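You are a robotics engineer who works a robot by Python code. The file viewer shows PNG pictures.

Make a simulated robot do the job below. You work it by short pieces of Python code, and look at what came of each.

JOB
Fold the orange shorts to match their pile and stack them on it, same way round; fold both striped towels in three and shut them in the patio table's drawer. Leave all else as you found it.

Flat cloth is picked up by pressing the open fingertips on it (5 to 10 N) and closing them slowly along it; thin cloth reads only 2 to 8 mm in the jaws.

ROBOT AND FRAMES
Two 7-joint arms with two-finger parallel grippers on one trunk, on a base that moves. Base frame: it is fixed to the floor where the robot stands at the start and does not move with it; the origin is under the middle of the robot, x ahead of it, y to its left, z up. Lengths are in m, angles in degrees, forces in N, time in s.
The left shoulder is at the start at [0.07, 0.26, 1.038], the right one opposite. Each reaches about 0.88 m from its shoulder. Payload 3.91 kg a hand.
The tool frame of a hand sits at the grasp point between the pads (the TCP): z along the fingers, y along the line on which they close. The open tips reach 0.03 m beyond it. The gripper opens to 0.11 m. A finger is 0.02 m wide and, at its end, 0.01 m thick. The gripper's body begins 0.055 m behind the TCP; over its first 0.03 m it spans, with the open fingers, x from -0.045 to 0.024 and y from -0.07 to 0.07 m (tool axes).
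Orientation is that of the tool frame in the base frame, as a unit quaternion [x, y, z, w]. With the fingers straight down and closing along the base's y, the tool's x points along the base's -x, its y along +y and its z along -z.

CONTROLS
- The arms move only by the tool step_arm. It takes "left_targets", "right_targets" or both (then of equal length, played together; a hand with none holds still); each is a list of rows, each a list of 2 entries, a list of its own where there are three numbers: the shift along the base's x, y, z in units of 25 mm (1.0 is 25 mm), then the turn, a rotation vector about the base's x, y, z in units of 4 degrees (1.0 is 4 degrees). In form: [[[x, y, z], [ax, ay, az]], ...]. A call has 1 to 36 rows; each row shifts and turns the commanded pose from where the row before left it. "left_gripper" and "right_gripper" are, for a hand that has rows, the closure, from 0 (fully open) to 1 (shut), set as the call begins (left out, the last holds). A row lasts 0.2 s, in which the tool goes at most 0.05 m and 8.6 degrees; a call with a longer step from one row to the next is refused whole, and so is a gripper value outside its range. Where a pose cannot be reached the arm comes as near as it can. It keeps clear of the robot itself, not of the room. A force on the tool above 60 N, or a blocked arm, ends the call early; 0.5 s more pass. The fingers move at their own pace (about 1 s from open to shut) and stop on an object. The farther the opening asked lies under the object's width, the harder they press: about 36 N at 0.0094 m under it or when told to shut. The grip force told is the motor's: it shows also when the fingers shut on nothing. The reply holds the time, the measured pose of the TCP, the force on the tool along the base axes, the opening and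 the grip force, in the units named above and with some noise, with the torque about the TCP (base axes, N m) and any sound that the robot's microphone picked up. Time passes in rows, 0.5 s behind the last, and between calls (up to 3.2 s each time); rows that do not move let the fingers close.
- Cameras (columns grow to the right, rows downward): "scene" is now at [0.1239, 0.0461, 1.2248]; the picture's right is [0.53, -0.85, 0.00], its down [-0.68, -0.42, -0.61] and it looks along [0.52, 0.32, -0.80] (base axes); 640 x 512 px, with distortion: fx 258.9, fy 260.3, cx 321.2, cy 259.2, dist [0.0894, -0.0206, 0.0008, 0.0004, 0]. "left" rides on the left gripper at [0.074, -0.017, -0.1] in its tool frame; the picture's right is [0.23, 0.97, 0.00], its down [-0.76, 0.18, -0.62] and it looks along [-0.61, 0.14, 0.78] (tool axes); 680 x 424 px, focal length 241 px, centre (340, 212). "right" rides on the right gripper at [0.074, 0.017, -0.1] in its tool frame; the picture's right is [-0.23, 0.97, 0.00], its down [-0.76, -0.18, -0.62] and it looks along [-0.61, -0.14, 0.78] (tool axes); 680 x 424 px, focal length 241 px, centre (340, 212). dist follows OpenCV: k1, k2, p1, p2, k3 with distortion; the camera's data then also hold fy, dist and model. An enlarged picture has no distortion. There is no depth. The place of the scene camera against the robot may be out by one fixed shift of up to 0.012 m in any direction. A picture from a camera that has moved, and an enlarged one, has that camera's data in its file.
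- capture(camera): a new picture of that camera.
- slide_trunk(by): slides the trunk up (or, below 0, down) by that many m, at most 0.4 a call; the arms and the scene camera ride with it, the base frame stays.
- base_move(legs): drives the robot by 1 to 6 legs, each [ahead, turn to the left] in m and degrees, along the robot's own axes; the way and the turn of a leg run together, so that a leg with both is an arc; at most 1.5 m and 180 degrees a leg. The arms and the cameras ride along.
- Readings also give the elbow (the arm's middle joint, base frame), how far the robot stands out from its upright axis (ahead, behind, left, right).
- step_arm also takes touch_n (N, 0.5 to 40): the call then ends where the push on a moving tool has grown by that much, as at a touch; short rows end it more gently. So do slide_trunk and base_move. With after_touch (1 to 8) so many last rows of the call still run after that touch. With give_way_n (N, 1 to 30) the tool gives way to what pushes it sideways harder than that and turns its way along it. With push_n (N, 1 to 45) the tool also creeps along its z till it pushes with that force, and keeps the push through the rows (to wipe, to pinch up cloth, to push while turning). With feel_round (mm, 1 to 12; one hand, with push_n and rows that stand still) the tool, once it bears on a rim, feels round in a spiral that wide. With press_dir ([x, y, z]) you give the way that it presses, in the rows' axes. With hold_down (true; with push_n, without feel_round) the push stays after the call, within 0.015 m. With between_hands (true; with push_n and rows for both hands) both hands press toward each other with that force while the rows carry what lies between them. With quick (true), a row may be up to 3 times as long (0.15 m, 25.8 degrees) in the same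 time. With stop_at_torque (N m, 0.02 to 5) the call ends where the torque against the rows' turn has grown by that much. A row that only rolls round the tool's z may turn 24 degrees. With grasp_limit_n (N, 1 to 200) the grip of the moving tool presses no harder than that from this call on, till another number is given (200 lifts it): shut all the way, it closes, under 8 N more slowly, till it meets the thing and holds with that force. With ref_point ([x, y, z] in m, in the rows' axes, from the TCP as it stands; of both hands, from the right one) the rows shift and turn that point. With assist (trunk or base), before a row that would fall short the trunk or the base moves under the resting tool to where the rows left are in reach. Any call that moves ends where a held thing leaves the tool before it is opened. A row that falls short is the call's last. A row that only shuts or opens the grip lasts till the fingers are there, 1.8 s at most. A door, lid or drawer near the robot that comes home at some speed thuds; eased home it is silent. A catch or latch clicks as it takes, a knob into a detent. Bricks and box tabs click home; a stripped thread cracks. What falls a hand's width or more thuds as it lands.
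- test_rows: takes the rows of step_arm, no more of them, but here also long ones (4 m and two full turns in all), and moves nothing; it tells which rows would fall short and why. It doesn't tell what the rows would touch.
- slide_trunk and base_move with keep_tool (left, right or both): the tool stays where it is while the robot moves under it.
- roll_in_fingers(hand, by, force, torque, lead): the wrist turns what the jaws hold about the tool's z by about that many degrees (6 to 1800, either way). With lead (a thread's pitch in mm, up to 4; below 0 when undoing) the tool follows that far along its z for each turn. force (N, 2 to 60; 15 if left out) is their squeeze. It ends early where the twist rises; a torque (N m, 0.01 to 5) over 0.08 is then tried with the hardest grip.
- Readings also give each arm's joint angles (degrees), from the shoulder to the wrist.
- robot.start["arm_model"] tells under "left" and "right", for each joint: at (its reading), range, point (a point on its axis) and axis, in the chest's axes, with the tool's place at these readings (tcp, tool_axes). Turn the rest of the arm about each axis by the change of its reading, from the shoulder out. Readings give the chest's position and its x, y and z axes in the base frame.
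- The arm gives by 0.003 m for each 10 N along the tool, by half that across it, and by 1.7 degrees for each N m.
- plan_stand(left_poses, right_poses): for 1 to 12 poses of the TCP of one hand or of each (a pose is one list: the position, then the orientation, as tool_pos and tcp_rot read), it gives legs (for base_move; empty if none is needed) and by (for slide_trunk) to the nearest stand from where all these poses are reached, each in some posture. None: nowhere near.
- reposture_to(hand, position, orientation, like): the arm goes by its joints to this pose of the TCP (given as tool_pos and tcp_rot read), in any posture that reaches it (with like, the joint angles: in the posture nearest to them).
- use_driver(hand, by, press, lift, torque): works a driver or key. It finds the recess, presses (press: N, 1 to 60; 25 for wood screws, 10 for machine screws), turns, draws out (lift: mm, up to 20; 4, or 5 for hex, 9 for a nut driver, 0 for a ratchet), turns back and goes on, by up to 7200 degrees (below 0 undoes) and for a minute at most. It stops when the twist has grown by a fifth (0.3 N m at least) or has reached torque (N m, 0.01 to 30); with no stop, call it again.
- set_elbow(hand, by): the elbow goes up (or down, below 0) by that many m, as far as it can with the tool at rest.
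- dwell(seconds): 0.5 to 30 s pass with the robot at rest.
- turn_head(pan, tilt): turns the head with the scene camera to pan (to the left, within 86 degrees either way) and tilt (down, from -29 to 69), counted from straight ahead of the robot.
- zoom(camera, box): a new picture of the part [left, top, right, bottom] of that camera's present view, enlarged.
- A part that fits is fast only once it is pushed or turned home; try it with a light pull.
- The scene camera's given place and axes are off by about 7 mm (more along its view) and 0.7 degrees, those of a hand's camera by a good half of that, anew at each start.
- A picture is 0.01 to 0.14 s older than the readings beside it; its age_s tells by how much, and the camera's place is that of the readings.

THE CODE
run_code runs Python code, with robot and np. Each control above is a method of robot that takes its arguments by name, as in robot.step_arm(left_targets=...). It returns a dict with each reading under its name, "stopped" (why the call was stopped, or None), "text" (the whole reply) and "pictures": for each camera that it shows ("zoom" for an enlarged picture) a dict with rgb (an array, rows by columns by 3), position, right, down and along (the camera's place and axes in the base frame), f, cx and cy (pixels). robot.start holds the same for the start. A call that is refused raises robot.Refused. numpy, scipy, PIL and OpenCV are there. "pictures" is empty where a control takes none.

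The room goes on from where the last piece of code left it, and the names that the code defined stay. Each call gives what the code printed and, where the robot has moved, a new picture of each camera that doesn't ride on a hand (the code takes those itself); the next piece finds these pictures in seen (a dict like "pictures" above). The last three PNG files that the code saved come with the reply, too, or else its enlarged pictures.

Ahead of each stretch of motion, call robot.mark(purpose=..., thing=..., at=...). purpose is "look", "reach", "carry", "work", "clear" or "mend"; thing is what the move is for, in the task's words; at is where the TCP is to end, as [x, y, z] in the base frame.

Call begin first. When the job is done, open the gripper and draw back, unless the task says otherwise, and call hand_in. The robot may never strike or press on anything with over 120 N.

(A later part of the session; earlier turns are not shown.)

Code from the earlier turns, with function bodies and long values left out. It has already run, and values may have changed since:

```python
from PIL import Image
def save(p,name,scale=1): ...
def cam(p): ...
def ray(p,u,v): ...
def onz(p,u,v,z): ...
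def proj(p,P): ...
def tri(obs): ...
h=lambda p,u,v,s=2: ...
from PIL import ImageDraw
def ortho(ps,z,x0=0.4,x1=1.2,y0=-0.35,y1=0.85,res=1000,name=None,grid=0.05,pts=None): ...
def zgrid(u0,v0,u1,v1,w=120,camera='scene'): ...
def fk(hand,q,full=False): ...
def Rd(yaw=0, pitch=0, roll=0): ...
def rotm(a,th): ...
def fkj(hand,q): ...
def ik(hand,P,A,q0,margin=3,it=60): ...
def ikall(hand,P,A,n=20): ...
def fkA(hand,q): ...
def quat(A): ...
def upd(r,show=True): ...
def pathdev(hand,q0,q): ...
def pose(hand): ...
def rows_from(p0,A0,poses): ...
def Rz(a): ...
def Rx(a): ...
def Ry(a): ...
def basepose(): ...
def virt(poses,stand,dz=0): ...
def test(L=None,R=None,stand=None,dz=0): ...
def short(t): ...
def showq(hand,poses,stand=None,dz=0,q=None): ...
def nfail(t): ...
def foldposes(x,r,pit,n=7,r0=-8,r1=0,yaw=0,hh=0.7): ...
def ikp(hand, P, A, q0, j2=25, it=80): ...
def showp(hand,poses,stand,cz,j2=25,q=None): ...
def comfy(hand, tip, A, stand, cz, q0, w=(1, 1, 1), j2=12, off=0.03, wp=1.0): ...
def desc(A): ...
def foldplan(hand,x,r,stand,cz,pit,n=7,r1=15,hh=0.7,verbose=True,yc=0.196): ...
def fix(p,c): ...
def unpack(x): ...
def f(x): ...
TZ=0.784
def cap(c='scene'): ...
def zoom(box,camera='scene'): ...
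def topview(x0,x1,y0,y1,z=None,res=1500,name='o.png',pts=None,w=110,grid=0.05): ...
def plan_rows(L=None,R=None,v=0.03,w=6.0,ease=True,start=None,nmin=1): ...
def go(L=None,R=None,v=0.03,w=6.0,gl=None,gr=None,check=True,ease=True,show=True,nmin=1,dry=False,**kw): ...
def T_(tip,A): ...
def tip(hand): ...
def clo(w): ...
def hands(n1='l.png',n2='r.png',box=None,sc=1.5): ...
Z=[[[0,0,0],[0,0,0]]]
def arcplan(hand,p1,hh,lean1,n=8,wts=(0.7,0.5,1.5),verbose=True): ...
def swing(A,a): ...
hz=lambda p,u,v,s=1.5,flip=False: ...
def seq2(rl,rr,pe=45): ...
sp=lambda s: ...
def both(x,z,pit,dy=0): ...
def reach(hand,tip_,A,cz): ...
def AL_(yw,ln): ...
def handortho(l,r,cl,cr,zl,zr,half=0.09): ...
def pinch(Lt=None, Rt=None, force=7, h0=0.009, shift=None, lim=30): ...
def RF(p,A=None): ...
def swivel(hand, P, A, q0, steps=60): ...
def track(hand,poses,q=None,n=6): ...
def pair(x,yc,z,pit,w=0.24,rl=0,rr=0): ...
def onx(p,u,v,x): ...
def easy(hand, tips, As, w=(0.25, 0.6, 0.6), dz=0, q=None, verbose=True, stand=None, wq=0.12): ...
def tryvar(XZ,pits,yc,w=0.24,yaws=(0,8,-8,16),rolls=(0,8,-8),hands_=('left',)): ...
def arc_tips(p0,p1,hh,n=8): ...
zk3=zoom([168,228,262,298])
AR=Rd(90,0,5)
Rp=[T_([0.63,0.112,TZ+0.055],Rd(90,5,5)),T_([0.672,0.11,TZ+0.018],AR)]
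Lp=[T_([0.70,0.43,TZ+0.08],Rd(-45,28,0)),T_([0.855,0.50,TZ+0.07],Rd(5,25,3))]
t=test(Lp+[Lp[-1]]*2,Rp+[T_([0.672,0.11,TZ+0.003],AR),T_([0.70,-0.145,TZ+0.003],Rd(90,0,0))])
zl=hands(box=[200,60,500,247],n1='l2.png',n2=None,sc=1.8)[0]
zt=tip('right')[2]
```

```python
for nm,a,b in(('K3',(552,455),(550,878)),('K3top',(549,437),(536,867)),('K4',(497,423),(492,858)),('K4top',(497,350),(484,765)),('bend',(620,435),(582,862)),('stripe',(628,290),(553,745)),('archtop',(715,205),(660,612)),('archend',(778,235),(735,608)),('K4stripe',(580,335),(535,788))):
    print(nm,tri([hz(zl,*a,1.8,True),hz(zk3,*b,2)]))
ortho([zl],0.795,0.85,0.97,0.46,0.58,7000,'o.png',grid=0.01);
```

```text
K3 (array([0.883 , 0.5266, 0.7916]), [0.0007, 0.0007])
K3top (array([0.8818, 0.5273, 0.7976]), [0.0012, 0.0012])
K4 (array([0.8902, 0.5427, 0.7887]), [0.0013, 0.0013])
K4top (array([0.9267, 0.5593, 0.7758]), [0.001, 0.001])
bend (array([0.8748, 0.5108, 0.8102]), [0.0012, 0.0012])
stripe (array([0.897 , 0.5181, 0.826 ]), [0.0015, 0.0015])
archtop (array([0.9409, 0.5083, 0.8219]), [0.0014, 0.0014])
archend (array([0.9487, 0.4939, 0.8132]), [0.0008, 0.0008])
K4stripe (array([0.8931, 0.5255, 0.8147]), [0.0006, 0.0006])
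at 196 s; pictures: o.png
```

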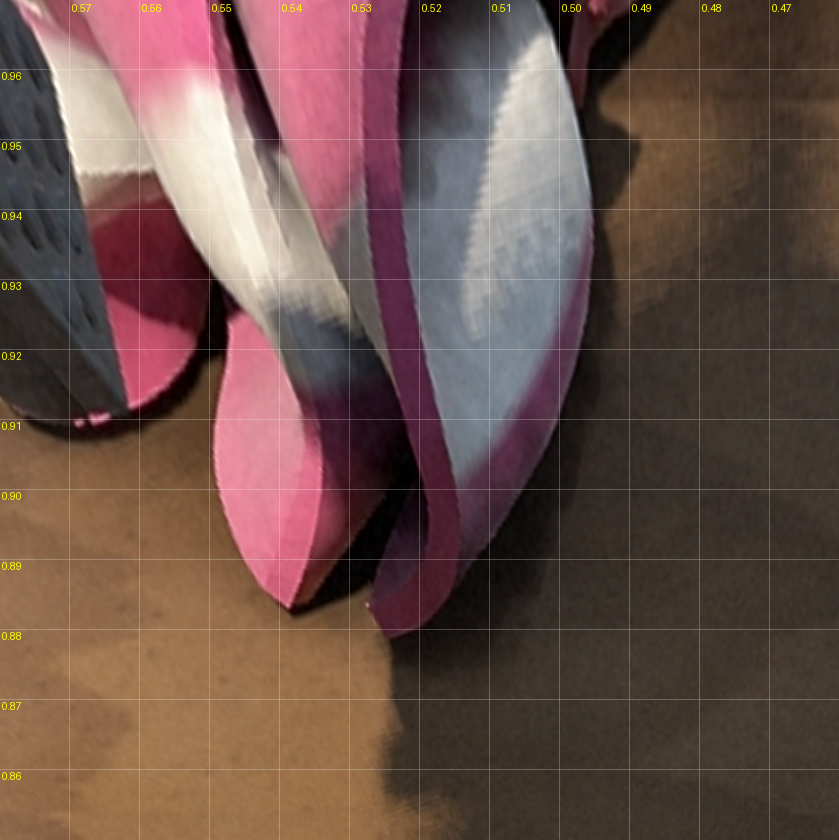

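```python
AK=Rd(0,38,0);tk=np.array([0.897,0.509,0.799])
Lp=[T_(tk-0.045*AK[:,2],AK),T_(tk-0.022*AK[:,2],AK)]
Rp=[T_([0.703,-0.143,TZ+0.05],Rd(90,0,2)),T_([0.69,-0.08,TZ+0.08],Rd(90,3,2))]
robot.mark(purpose='reach',thing='pink striped towel',at=T_(tk,AK)[0].tolist())
go(Lp,Rp,gl=clo(0.03),gr=clo(0.04),v=0.02)
zl=hands(box=[200,60,500,247],n1='l2.png',n2=None,sc=1.8)[0]
pts=[tk+np.array([0,s*0.015,0])+a*AK[:,0] for s in(1,-1) for a in(-0.008,0.008)]
im=Image.open('l2.png');d=ImageDraw.Draw(im)
for u,v in proj(zl,pts): u=(679-u)*1.8;v=(423-v)*1.8;d.ellipse([u-4,v-4,u+4,v+4],fill=(0,255,0))
im.save('l3.png')
```

```text
t=198.9 stop=None
 L [0.8654, 0.5086, 0.8404] F=[-1.5, 0.5, 1.5] op=0.0301 gf=0.0 q=[15, -7, 26, 86, -8, -62, -18]
 R [0.6883, -0.0815, 0.8928] F=[-0.1, -0.2, -0.3] op=0.0392 gf=0.1 q=[82, 35, -120, 112, -57, -21, 73]
  left joints allow a turn about the tool's z of: [310.0, -10.0] | right joints allow a turn about the tool's z of: [100.0, -250.0] | stops so far: 3
at 199 s; pictures: scene, l2.png, l3.png
```

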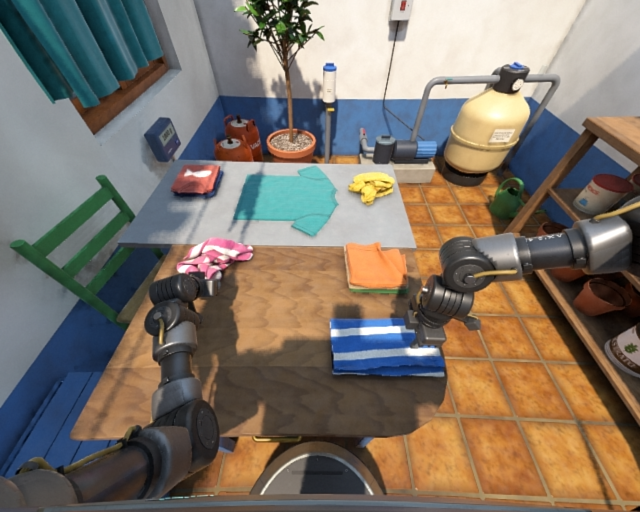

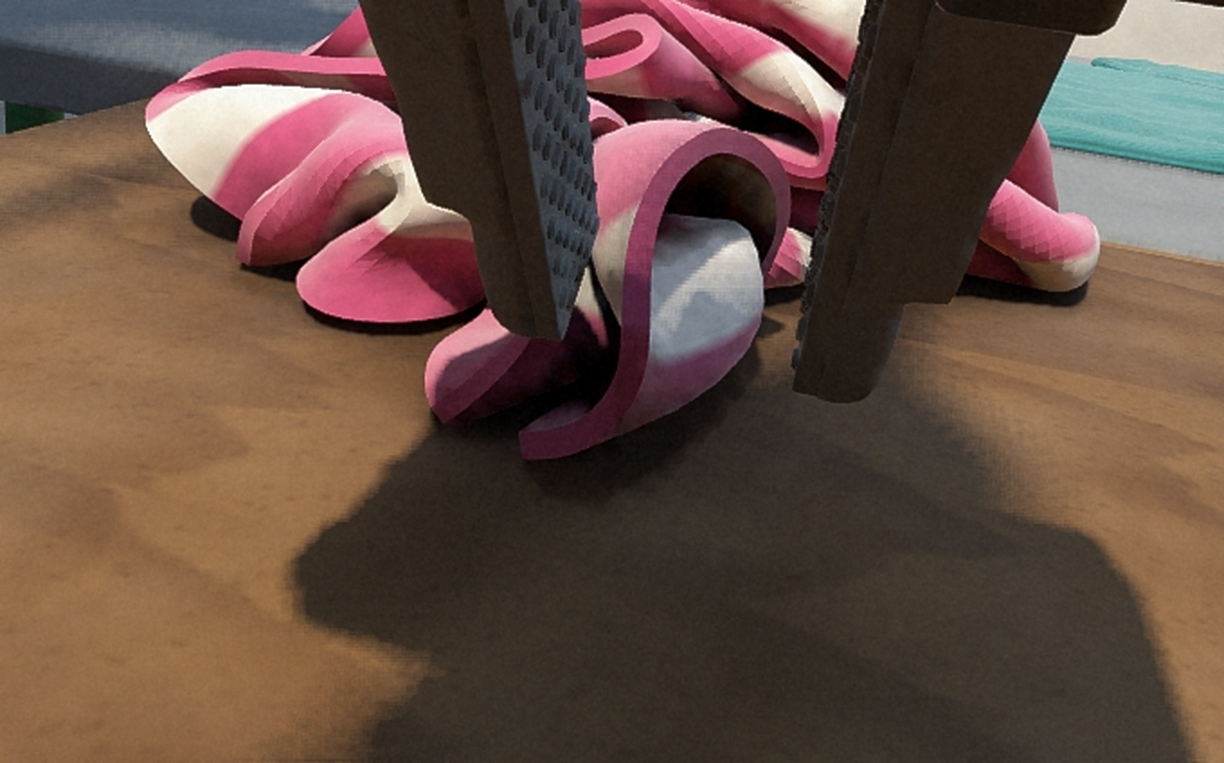

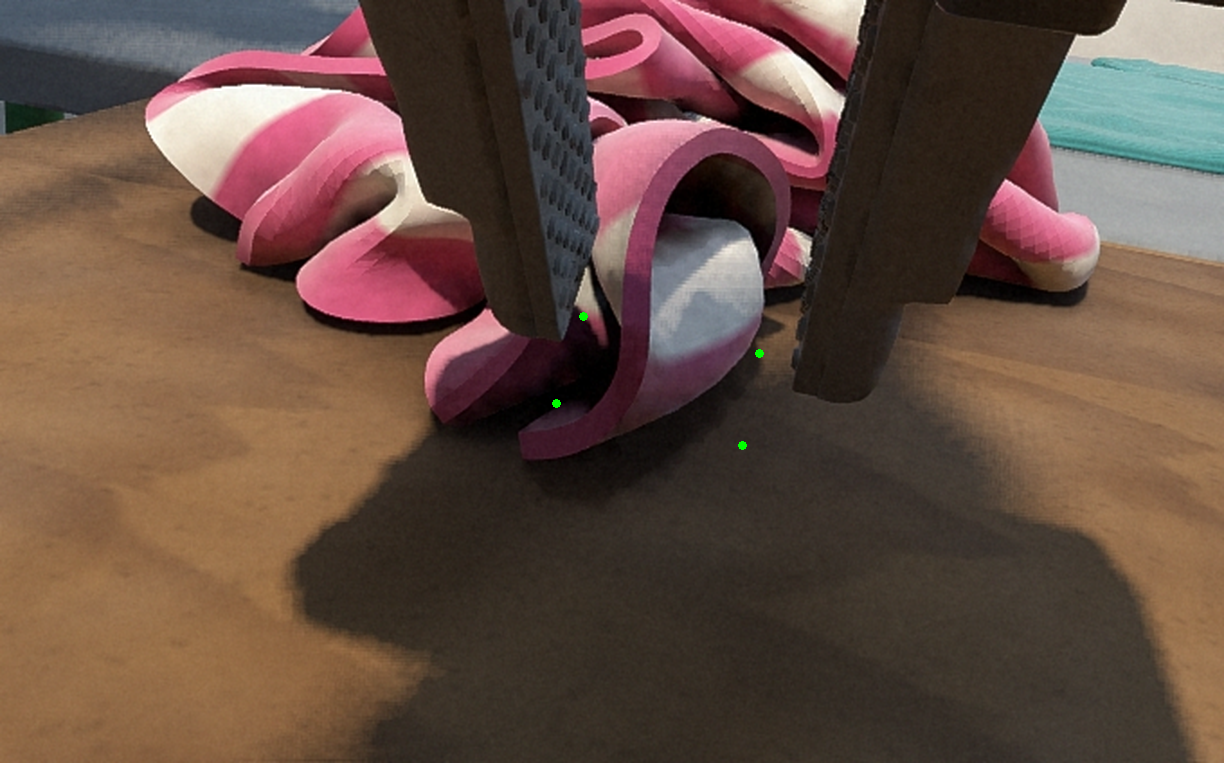

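```python
go([T_(tk+[0,-0.0015,0],AK)],v=0.008,touch_n=5,show=False)
robot.mark(purpose='work',thing='pink striped towel',at=T_(tk,AK)[0].tolist())
upd(robot.step_arm(left_targets=Z*5,left_gripper=1,grasp_limit_n=30))
zl=hands(box=[200,60,500,247],n1='l2.png',n2=None,sc=1.8)[0]
```

```text
t=202.5 stop=None
 L [0.8787, 0.5078, 0.8224] F=[-1.6, 0.9, 3.1] op=0.0025 gf=35.7 q=[17, -6, 25, 80, -7, -58, -19]
 R [0.6884, -0.0816, 0.8923] F=[-0.1, -0.2, -0.2] op=0.0392 gf=0.2 q=[82, 35, -120, 112, -57, -21, 73]
  left joints allow a turn about the tool's z of: [310.0, -20.0] | stops so far: 3
at 203 s; pictures: scene, l2.png
```

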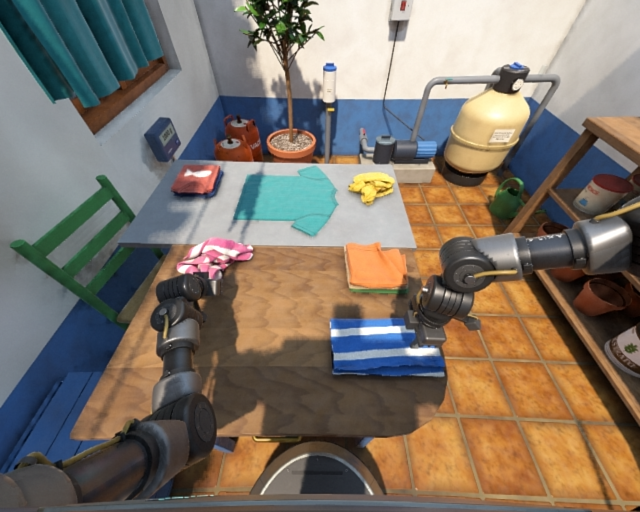

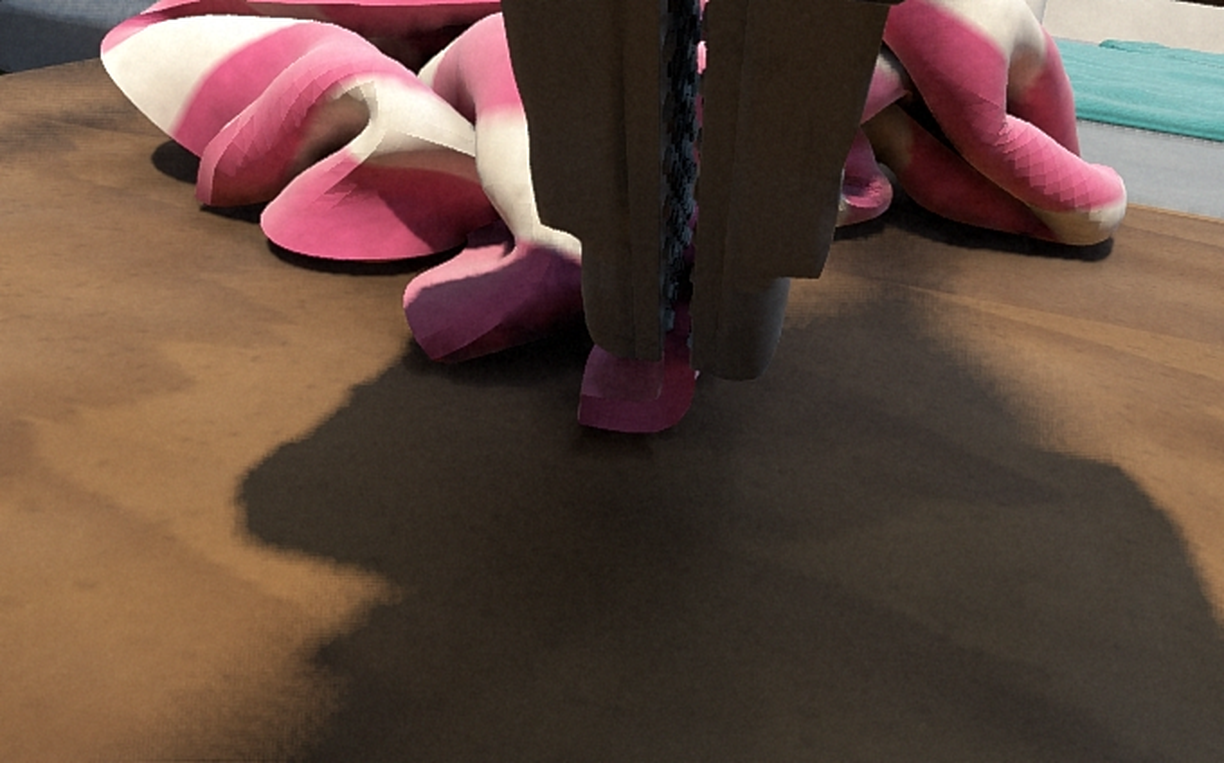

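```python
Lp=[T_([0.875,0.485,0.825],Rd(3,36,0)),T_([0.80,0.37,0.85],Rd(15,30,0)),T_([0.735,0.27,0.84],Rd(25,25,3))]
robot.mark(purpose='work',thing='pink striped towel',at=Lp[-1][0].tolist())
go(Lp,v=0.022)
l,r=hands(n2=None)
topview(0.6,1.14,0.1,0.74,res=1800,z=TZ+0.01,grid=0.02);
```

```text
t=206.4 stop=None
 L [0.7218, 0.2682, 0.8667] F=[-1.2, 0.7, 0.7] op=0.0025 gf=36.3 q=[24, 16, -70, 105, 55, -94, 40]
 R [0.6885, -0.0816, 0.8924] F=[-0.1, -0.2, 0.0] op=0.0392 gf=0.0 q=[82, 35, -120, 112, -57, -21, 73]
  left joints allow a turn about the tool's z of: [290.0, -150.0] | stops so far: 3
at 207 s; pictures: scene, l.png, o.png
```

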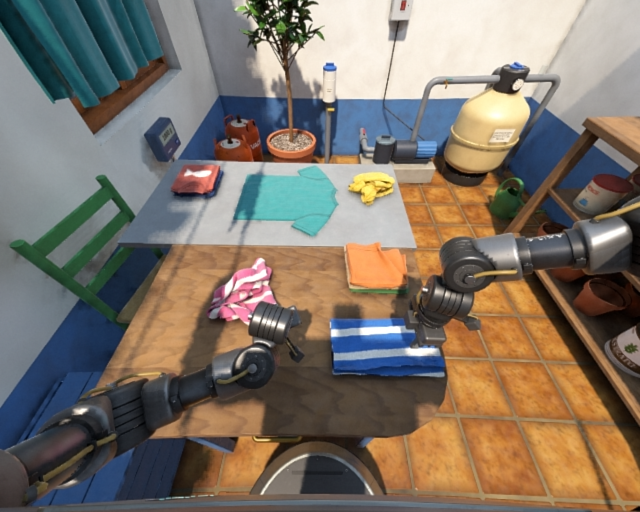

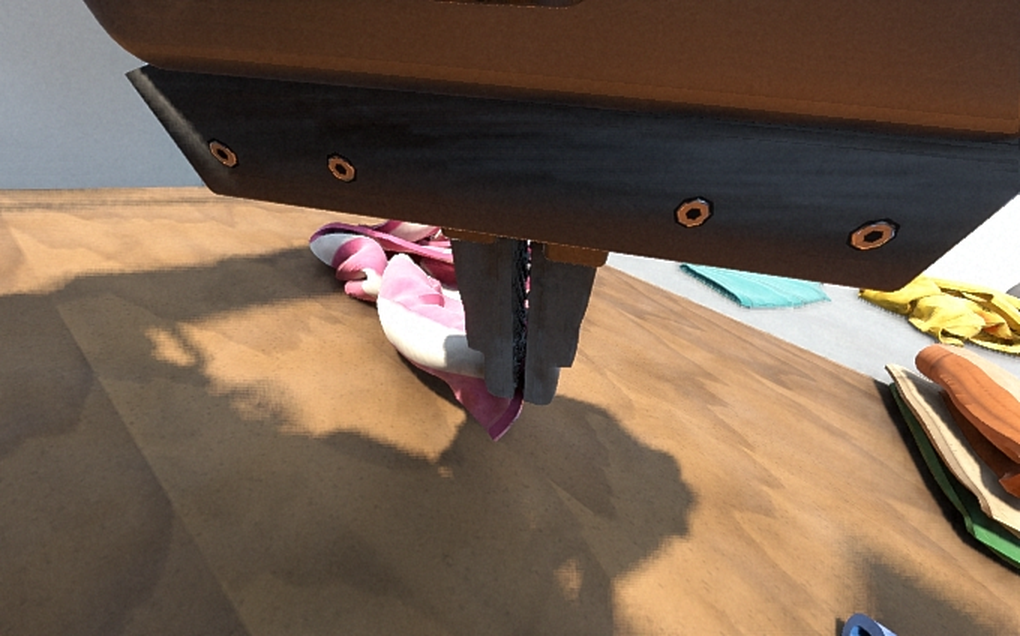

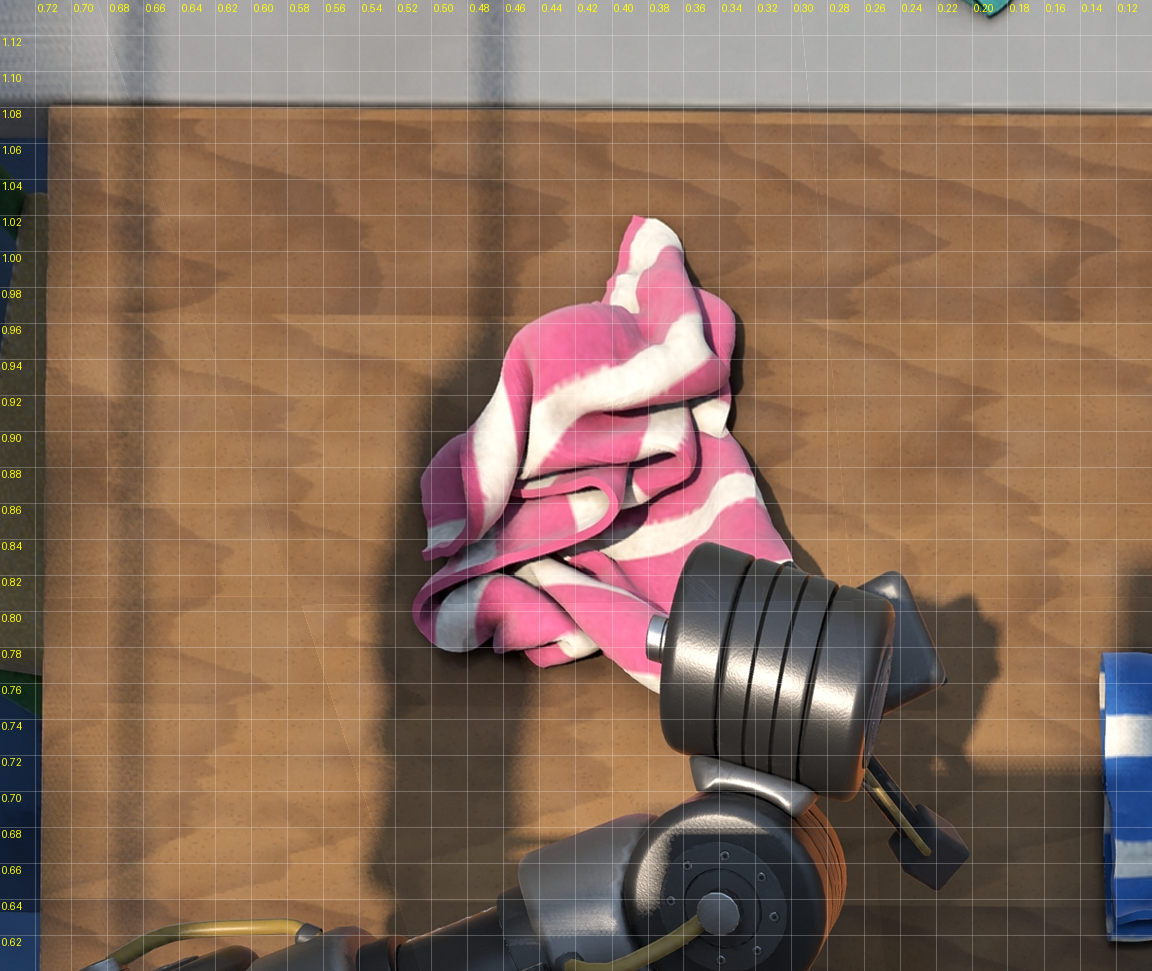

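```python
tl=[[0.68,0.235,0.83],[0.61,0.195,0.82],[0.55,0.16,0.81]]
L=easy('left',tl,[Rd(15,25,0)]*3,w=(0.4,0.4,0.15))
L2=easy('left',tl+[[0.545,0.175,0.85],[0.58,0.30,0.89]],[Rd(15,25,0)]*3+[Rd(10,20),Rd(-20,20)],w=(0.4,0.4,0.15),verbose=False)[3:]
t=go(L+L2,dry=True)
if 'every row' in t:
    go(L,v=0.022)
    l,r=hands(n2=None)
    topview(0.48,1.0,0.0,0.6,res=1900,z=TZ+0.01,grid=0.02);
```

```text
l [0.68  0.235 0.83 ] [ 22.  17. -78. 110.  53. -93.  41.] 0.0 lean x  23 y  -2 yaw   13 ytilt  -7 [0.48 0.5  1.  ]
   l [0.61  0.195 0.82 ] [ 25.  15. -91. 113.  50. -96.  50.] 0.0 lean x  20 y  -4 yaw    7 ytilt  -7 [0.49 0.5  1.  ]
   l [0.55 0.16 0.81] [  29.   10. -105.  112.   46. -100.   65.] 0.0 lean x  18 y  -3 yaw    4 ytilt  -5 [0.51 0.46 1.  ]
16 rows: every row is in reach
t=209.5 stop=None
 L [0.5411, 0.1618, 0.8384] F=[-0.6, 0.3, 1.0] op=0.0025 gf=35.6 q=[30, 10, -106, 112, 49, -100, 64]
 R [0.6886, -0.0814, 0.8923] F=[-0.2, -0.1, -0.1] op=0.0392 gf=0.0 q=[82, 35, -120, 112, -57, -21, 73]
  left joints allow a turn about the tool's z of: [280.0, -120.0] | stops so far: 3
at 210 s; pictures: scene, l.png, o.png
```

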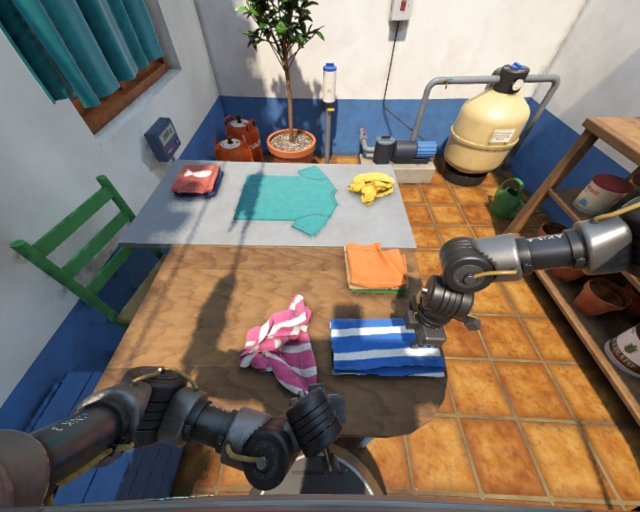

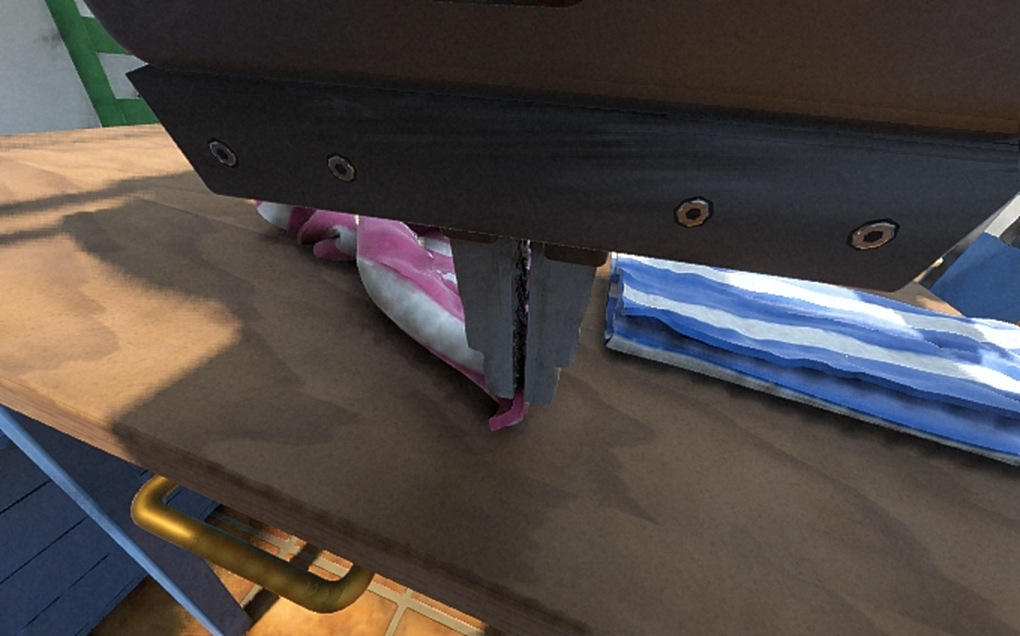

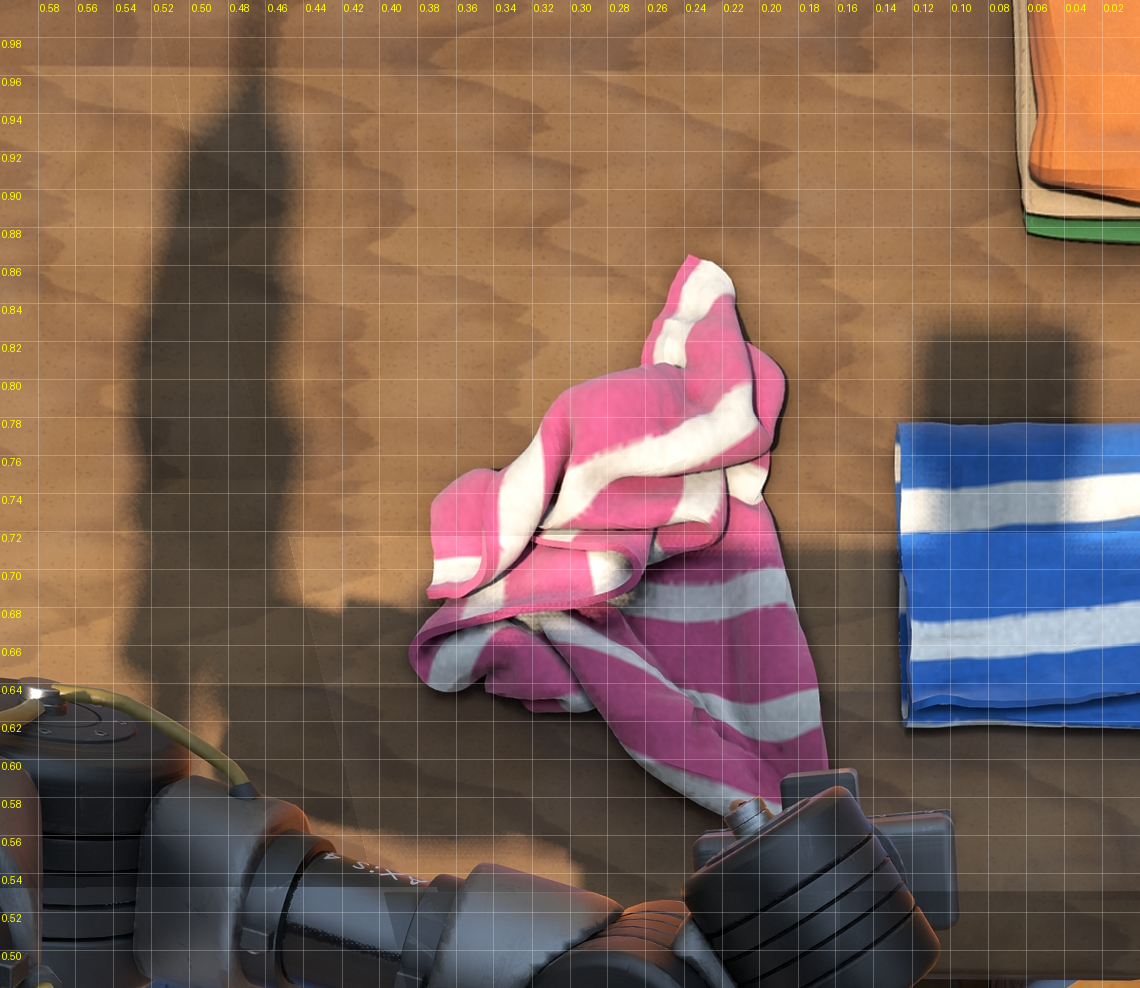

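```python
zk4=zoom([228,288,332,380]);save(zk4,'z1.png',2)
zk5=zoom([232,318,288,366]);save(zk5,'z2.png',1.6)
```

```text
at 210 s; pictures: z1.png, z2.png
```

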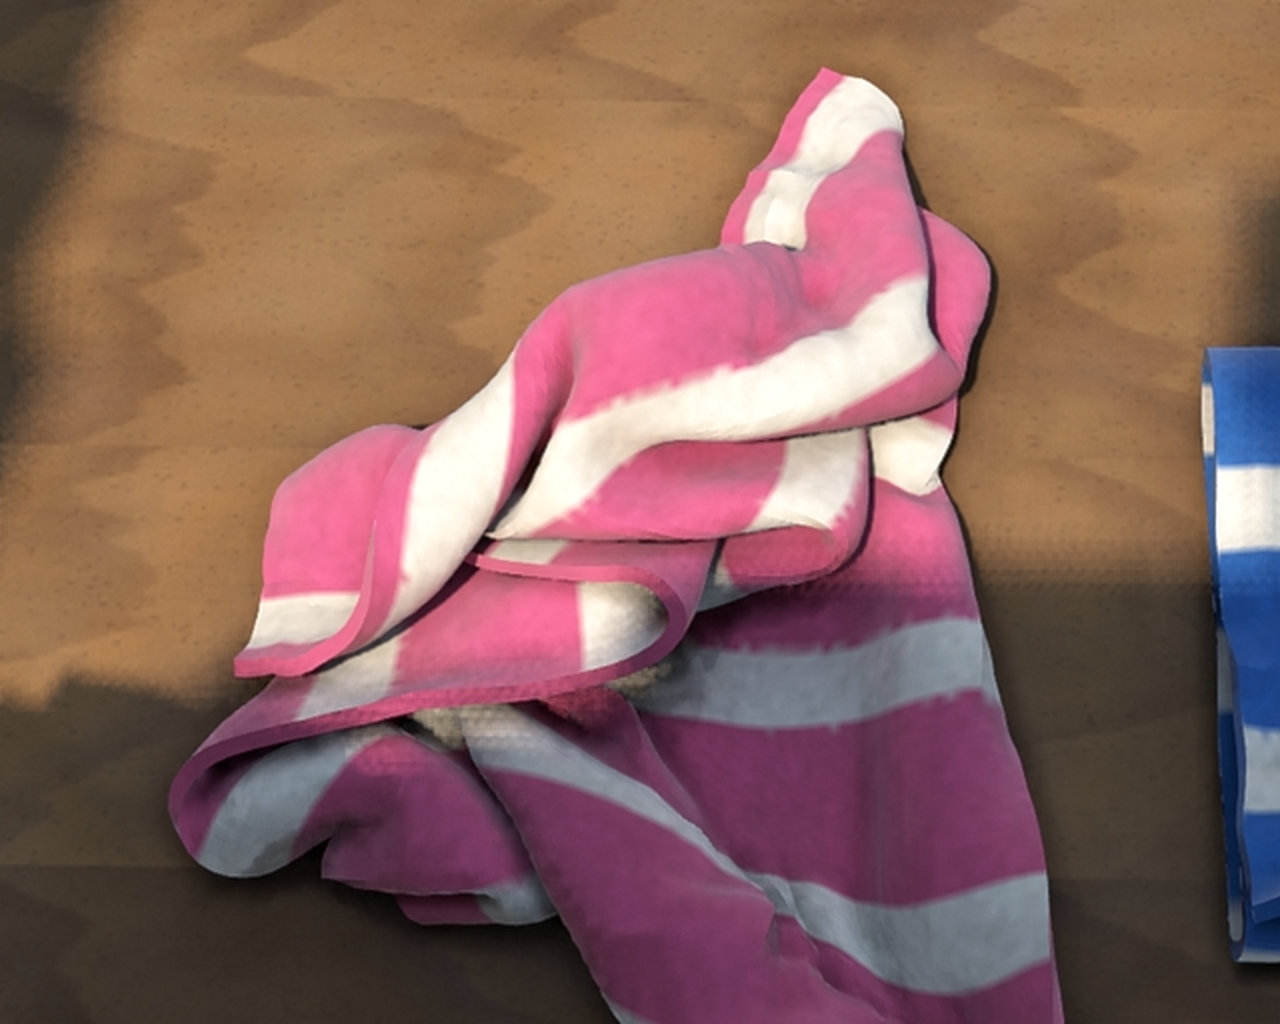

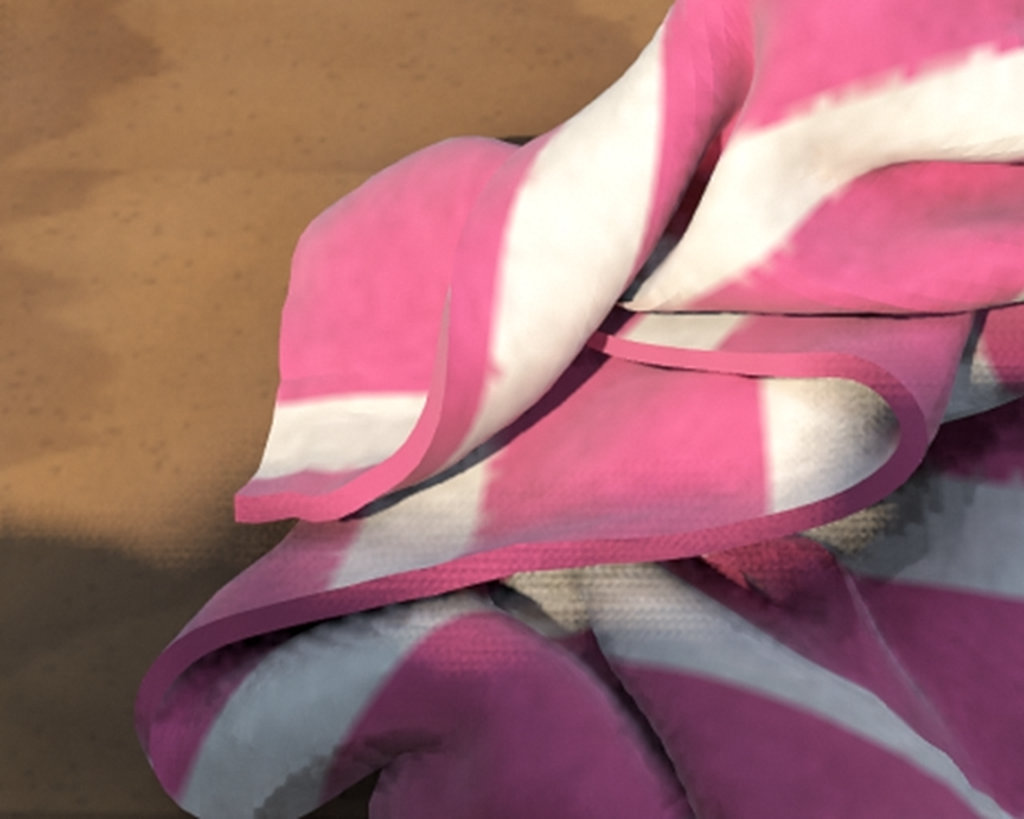

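```python
A0=pose('left')[1]
ARk=Rz(150)@Rd(0,-18,0);print(desc(ARk))
ALk=Rd(-90,10,0)
Lp=[T_([0.548,0.163,0.835],A0),T_([0.57,0.25,0.885],Rd(-30,15,-3)),T_([0.675,0.37,0.865],ALk)]
Rp=[T_([0.71,-0.05,0.87],Rd(95,5,3)),T_([0.79,0.10,0.88],Rd(120,12,3)),T_([0.845,0.232,0.845],ARk)]
print(short(test(Lp+[T_([0.695,0.365,TZ],ALk)],Rp+[T_([0.845,0.232,TZ-0.003],ARk)])))
```

```text
lean x  16 y  -9 yaw  150 ytilt   0
left : row 3, 4 (row 3: the arm would meet the robot's body; short by 0.137 m and 52.0 degrees; another posture of the arm reaches the last pose)
right : row 3, 4 (row 3: the arm would meet the robot's body; short by 0.011 m and 2.0 degrees; the last pose is in reach with the trunk moved by -0.1 m)
at 210 s; pictures: scene
```

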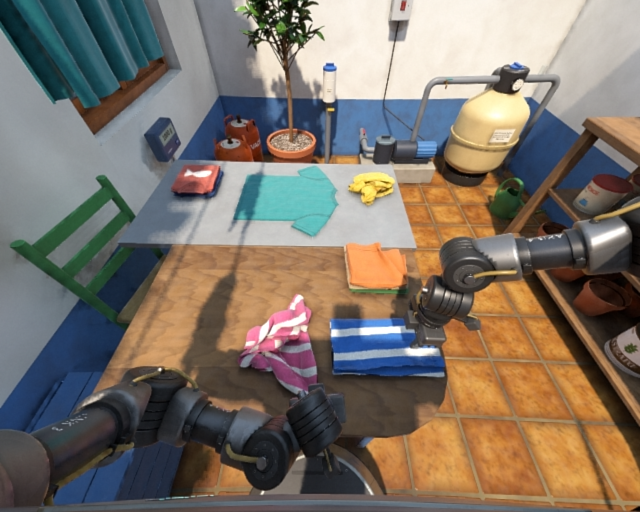

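```python
for p2,p3,z3 in((28,20,0.86),(32,25,0.86),(25,15,0.85)):
    Lp=[T_([0.548,0.163,0.835],A0),T_([0.60,0.27,0.865],Rd(-30,p2,0)),T_([0.665,0.37,z3],Rd(-90,p3,0))]
    print(p2,p3,short(test(Lp+[T_([0.695,0.365,TZ],Rd(-90,0,0))])))
c,hd=basepose()
for st,dz in((None,0),((c[0],c[1],hd+8),0),((c[0],c[1],hd),-0.05)):
  for yw,ln,ro in((150,25,0),(150,18,6),(160,25,4),(170,25,4),(135,10,6)):
    ARk=Rx(ro)@Rz(yw)@Rd(0,-ln,0)
    Rp=[T_([0.71,-0.05,0.87],Rd(95,5,3)),T_([0.79,0.10,0.88],Rd(120,12,3)),T_([0.845,0.232,0.845],ARk),T_([0.845,0.232,TZ-0.003],ARk)]
    print(st and round(st[2]),dz,desc(ARk),short(test(None,Rp,st,dz)))
```

```text
28 20 every row is in reach
32 25 every row is in reach
25 15 every row is in reach
None 0 lean x  21 y -12 yaw  150 ytilt   0 right : row 3, 4 (row 3: the arm would meet the robot's body; short by 0.014 m and 3.0 degrees; the last pose is in reach with the trunk moved by -0.1 m)
None 0 lean x  16 y  -3 yaw  150 ytilt  -5 right : row 4 (row 4: the arm would meet the robot's body; short by 0.031 m and 0.0 degrees; another posture of the arm reaches the last pose)
None 0 lean x  23 y  -5 yaw  160 ytilt  -4 right : row 4 (row 4: the arm would meet the robot's body; short by 0.004 m and 0.0 degrees; another posture of the arm reaches the last pose)
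None 0 lean x  25 y  -1 yaw  170 ytilt  -4 every row is in reach
None 0 lean x   7 y  -1 yaw  135 ytilt  -4 right : row 4 (row 4: joint 2 at its end (1 is at the shoulder); short by 0.065 m and 0.0 degrees; the last pose is in reach with the trunk moved by -0.1 m)
8 0 lean x  21 y -12 yaw  150 ytilt   0 every row is in reach
8 0 lean x  16 y  -3 yaw  150 ytilt  -5 every row is in reach
8 0 lean x  23 y  -5 yaw  160 ytilt  -4 every row is in reach
8 0 lean x  25 y  -1 yaw  170 ytilt  -4 every row is in reach
8 0 lean x   7 y  -1 yaw  135 ytilt  -4 every row is in reach
0 -0.05 lean x  21 y -12 yaw  150 ytilt   0 right : row 4 (row 4: the arm would meet the robot's body; short by 0.06 m and 0.0 degrees; another posture of the arm reaches the last pose)
0 -0.05 lean x  16 y  -3 yaw  150 ytilt  -5 every row is in reach
0 -0.05 lean x  23 y  -5 yaw  160 ytilt  -4 every row is in reach
0 -0.05 lean x  25 y  -1 yaw  170 ytilt  -4 every row is in reach
0 -0.05 lean x   7 y  -1 yaw  135 ytilt  -4 right : row 4 (row 4: joint 2 at its end (1 is at the shoulder); short by 0.019 m and 0.0 degrees; the last pose is in reach with the trunk moved by -0.05 m)
at 210 s; pictures: scene
```

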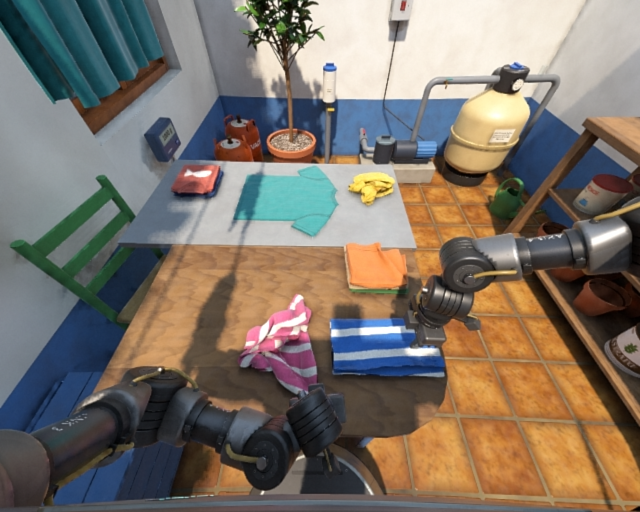

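```python
robot.mark(purpose='clear',thing='pink striped towel',at=[0.58,0.24,0.89])
upd(robot.step_arm(left_targets=Z*1,left_gripper=clo(0.03)),False)
go([T_([0.546,0.163,0.84],A0),T_([0.60,0.24,0.865],Rd(-30,27,0))],[T_([0.70,-0.06,0.868],Rd(95,3,3)),T_([0.76,0.0,0.875],Rd(115,10,3))],gl=clo(0.034),gr=clo(0.036),w=7,show=False)
robot.mark(purpose='reach',thing='pink striped towel',at=[0.835,0.235,0.875])
upd(robot.base_move(legs=[[0,9]]),False);print(basepose())
ARk=Rz(153)@Rd(0,-20,0)
go([T_([0.675,0.375,0.852],Rd(-90,15,0))],[T_([0.845,0.234,0.838],ARk)],w=7)
l,r=hands()
zl,zr=hands(box=[190,30,510,230],n1='l2.png',n2='r2.png',sc=1.8)
```

```text
(array([0.2632, 0.1677, 1.3372]), np.float64(8.702165998606542))
t=217.3 stop=None
 L [0.6669, 0.3748, 0.8809] F=[-0.7, 0.2, 0.6] op=0.0335 gf=0.0 q=[17, 17, -56, 112, 60, -104, -100]
 R [0.8356, 0.2384, 0.866] F=[-0.2, 0.0, -0.3] op=0.0362 gf=0.0 q=[76, -14, -122, 53, -65, -13, 18]
  left joints allow a turn about the tool's z of: [80.0, -50.0] | right joints allow a turn about the tool's z of: [310.0, -200.0] | stops so far: 3
at 217 s; pictures: scene, r.png, l2.png, r2.png
```

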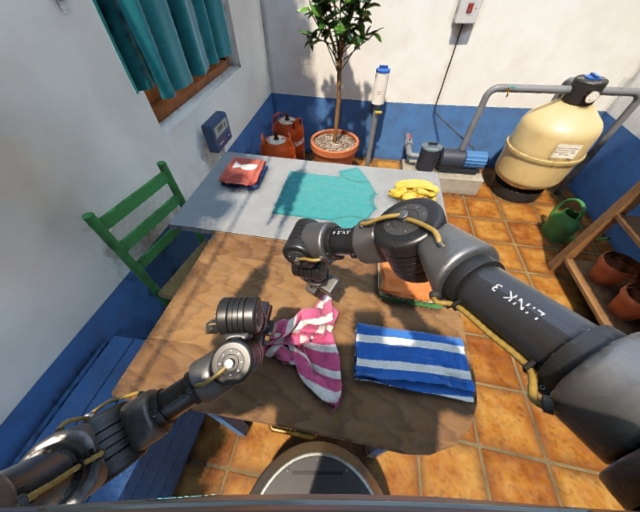

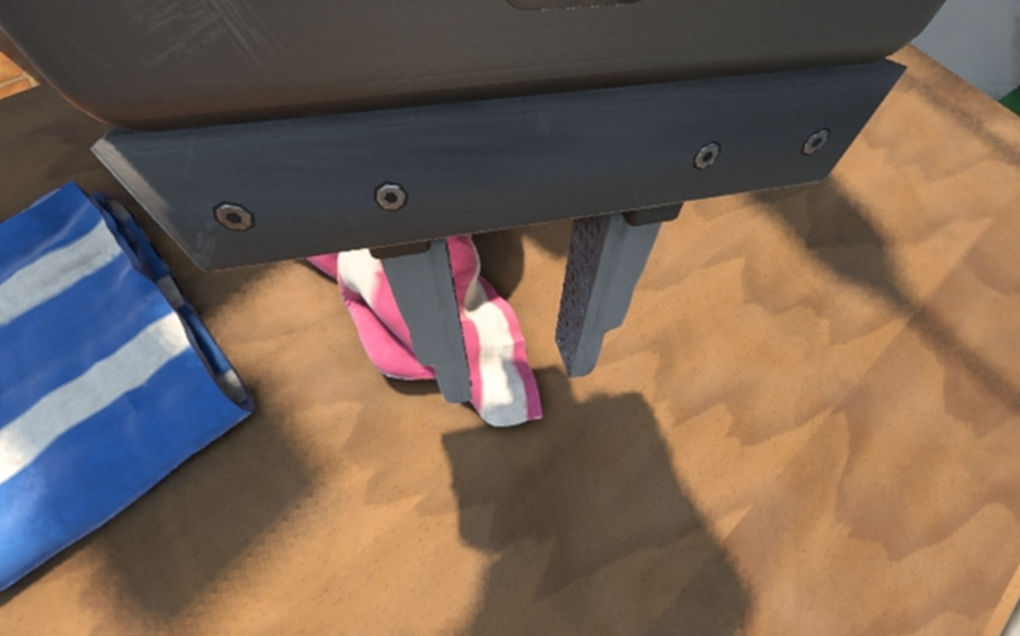

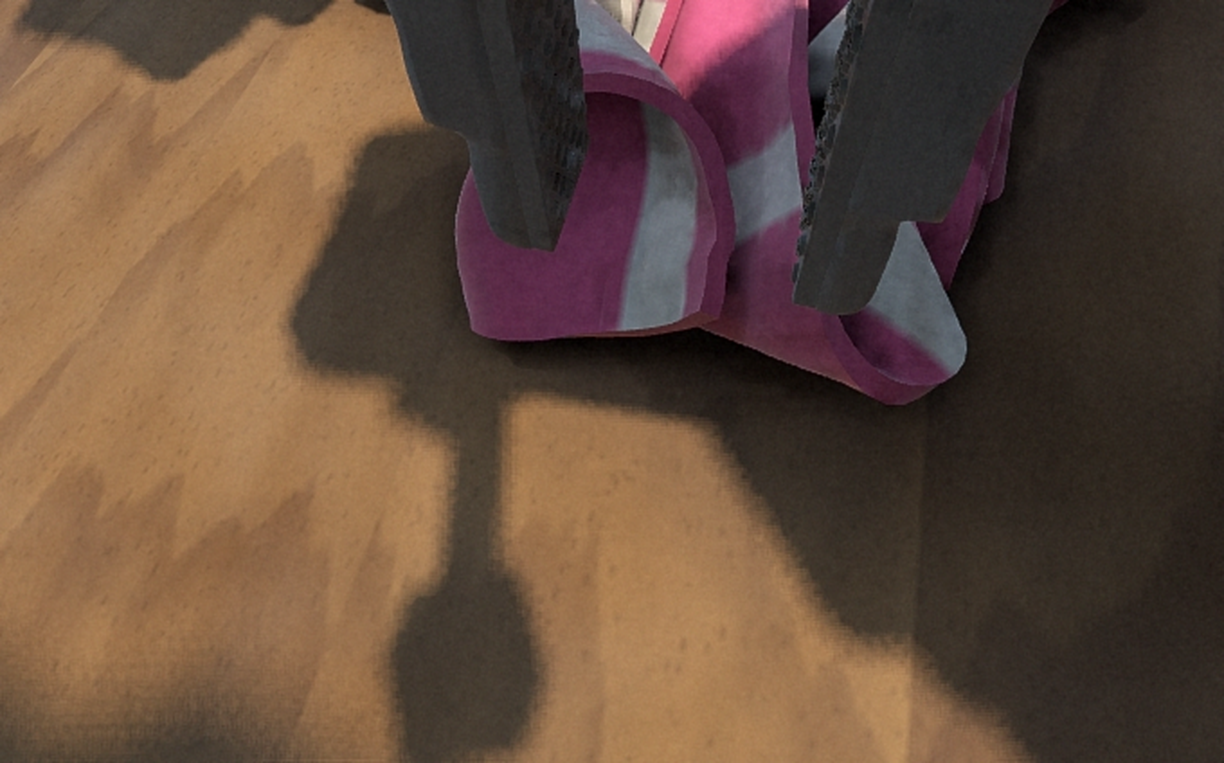

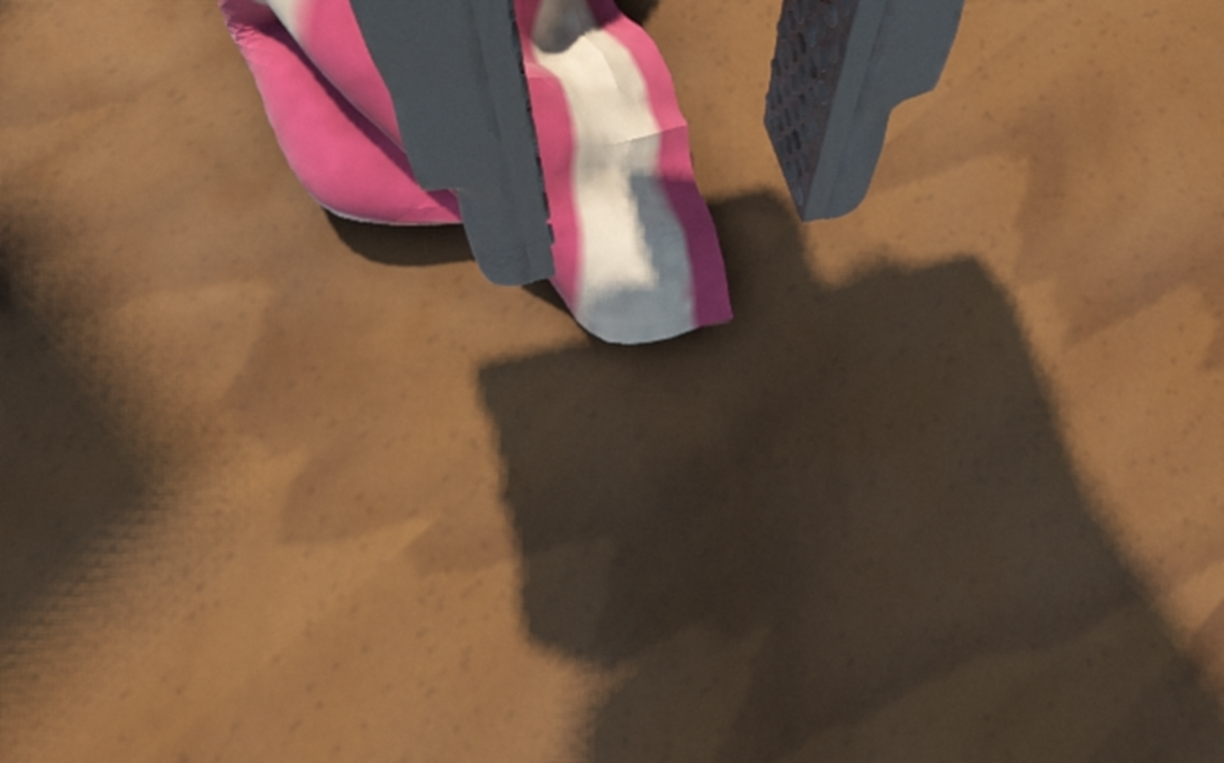

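```python
import inspect
l,r=hands('l.png','r.png',sc=1.8)
s=cap();save(s,'s.png',1.8)
print(tip('left'),tip('right'))
```

```text
[0.6748 0.3748 0.8519] [0.8447 0.2339 0.8378]
at 217 s; pictures: l.png, r.png, s.png
```

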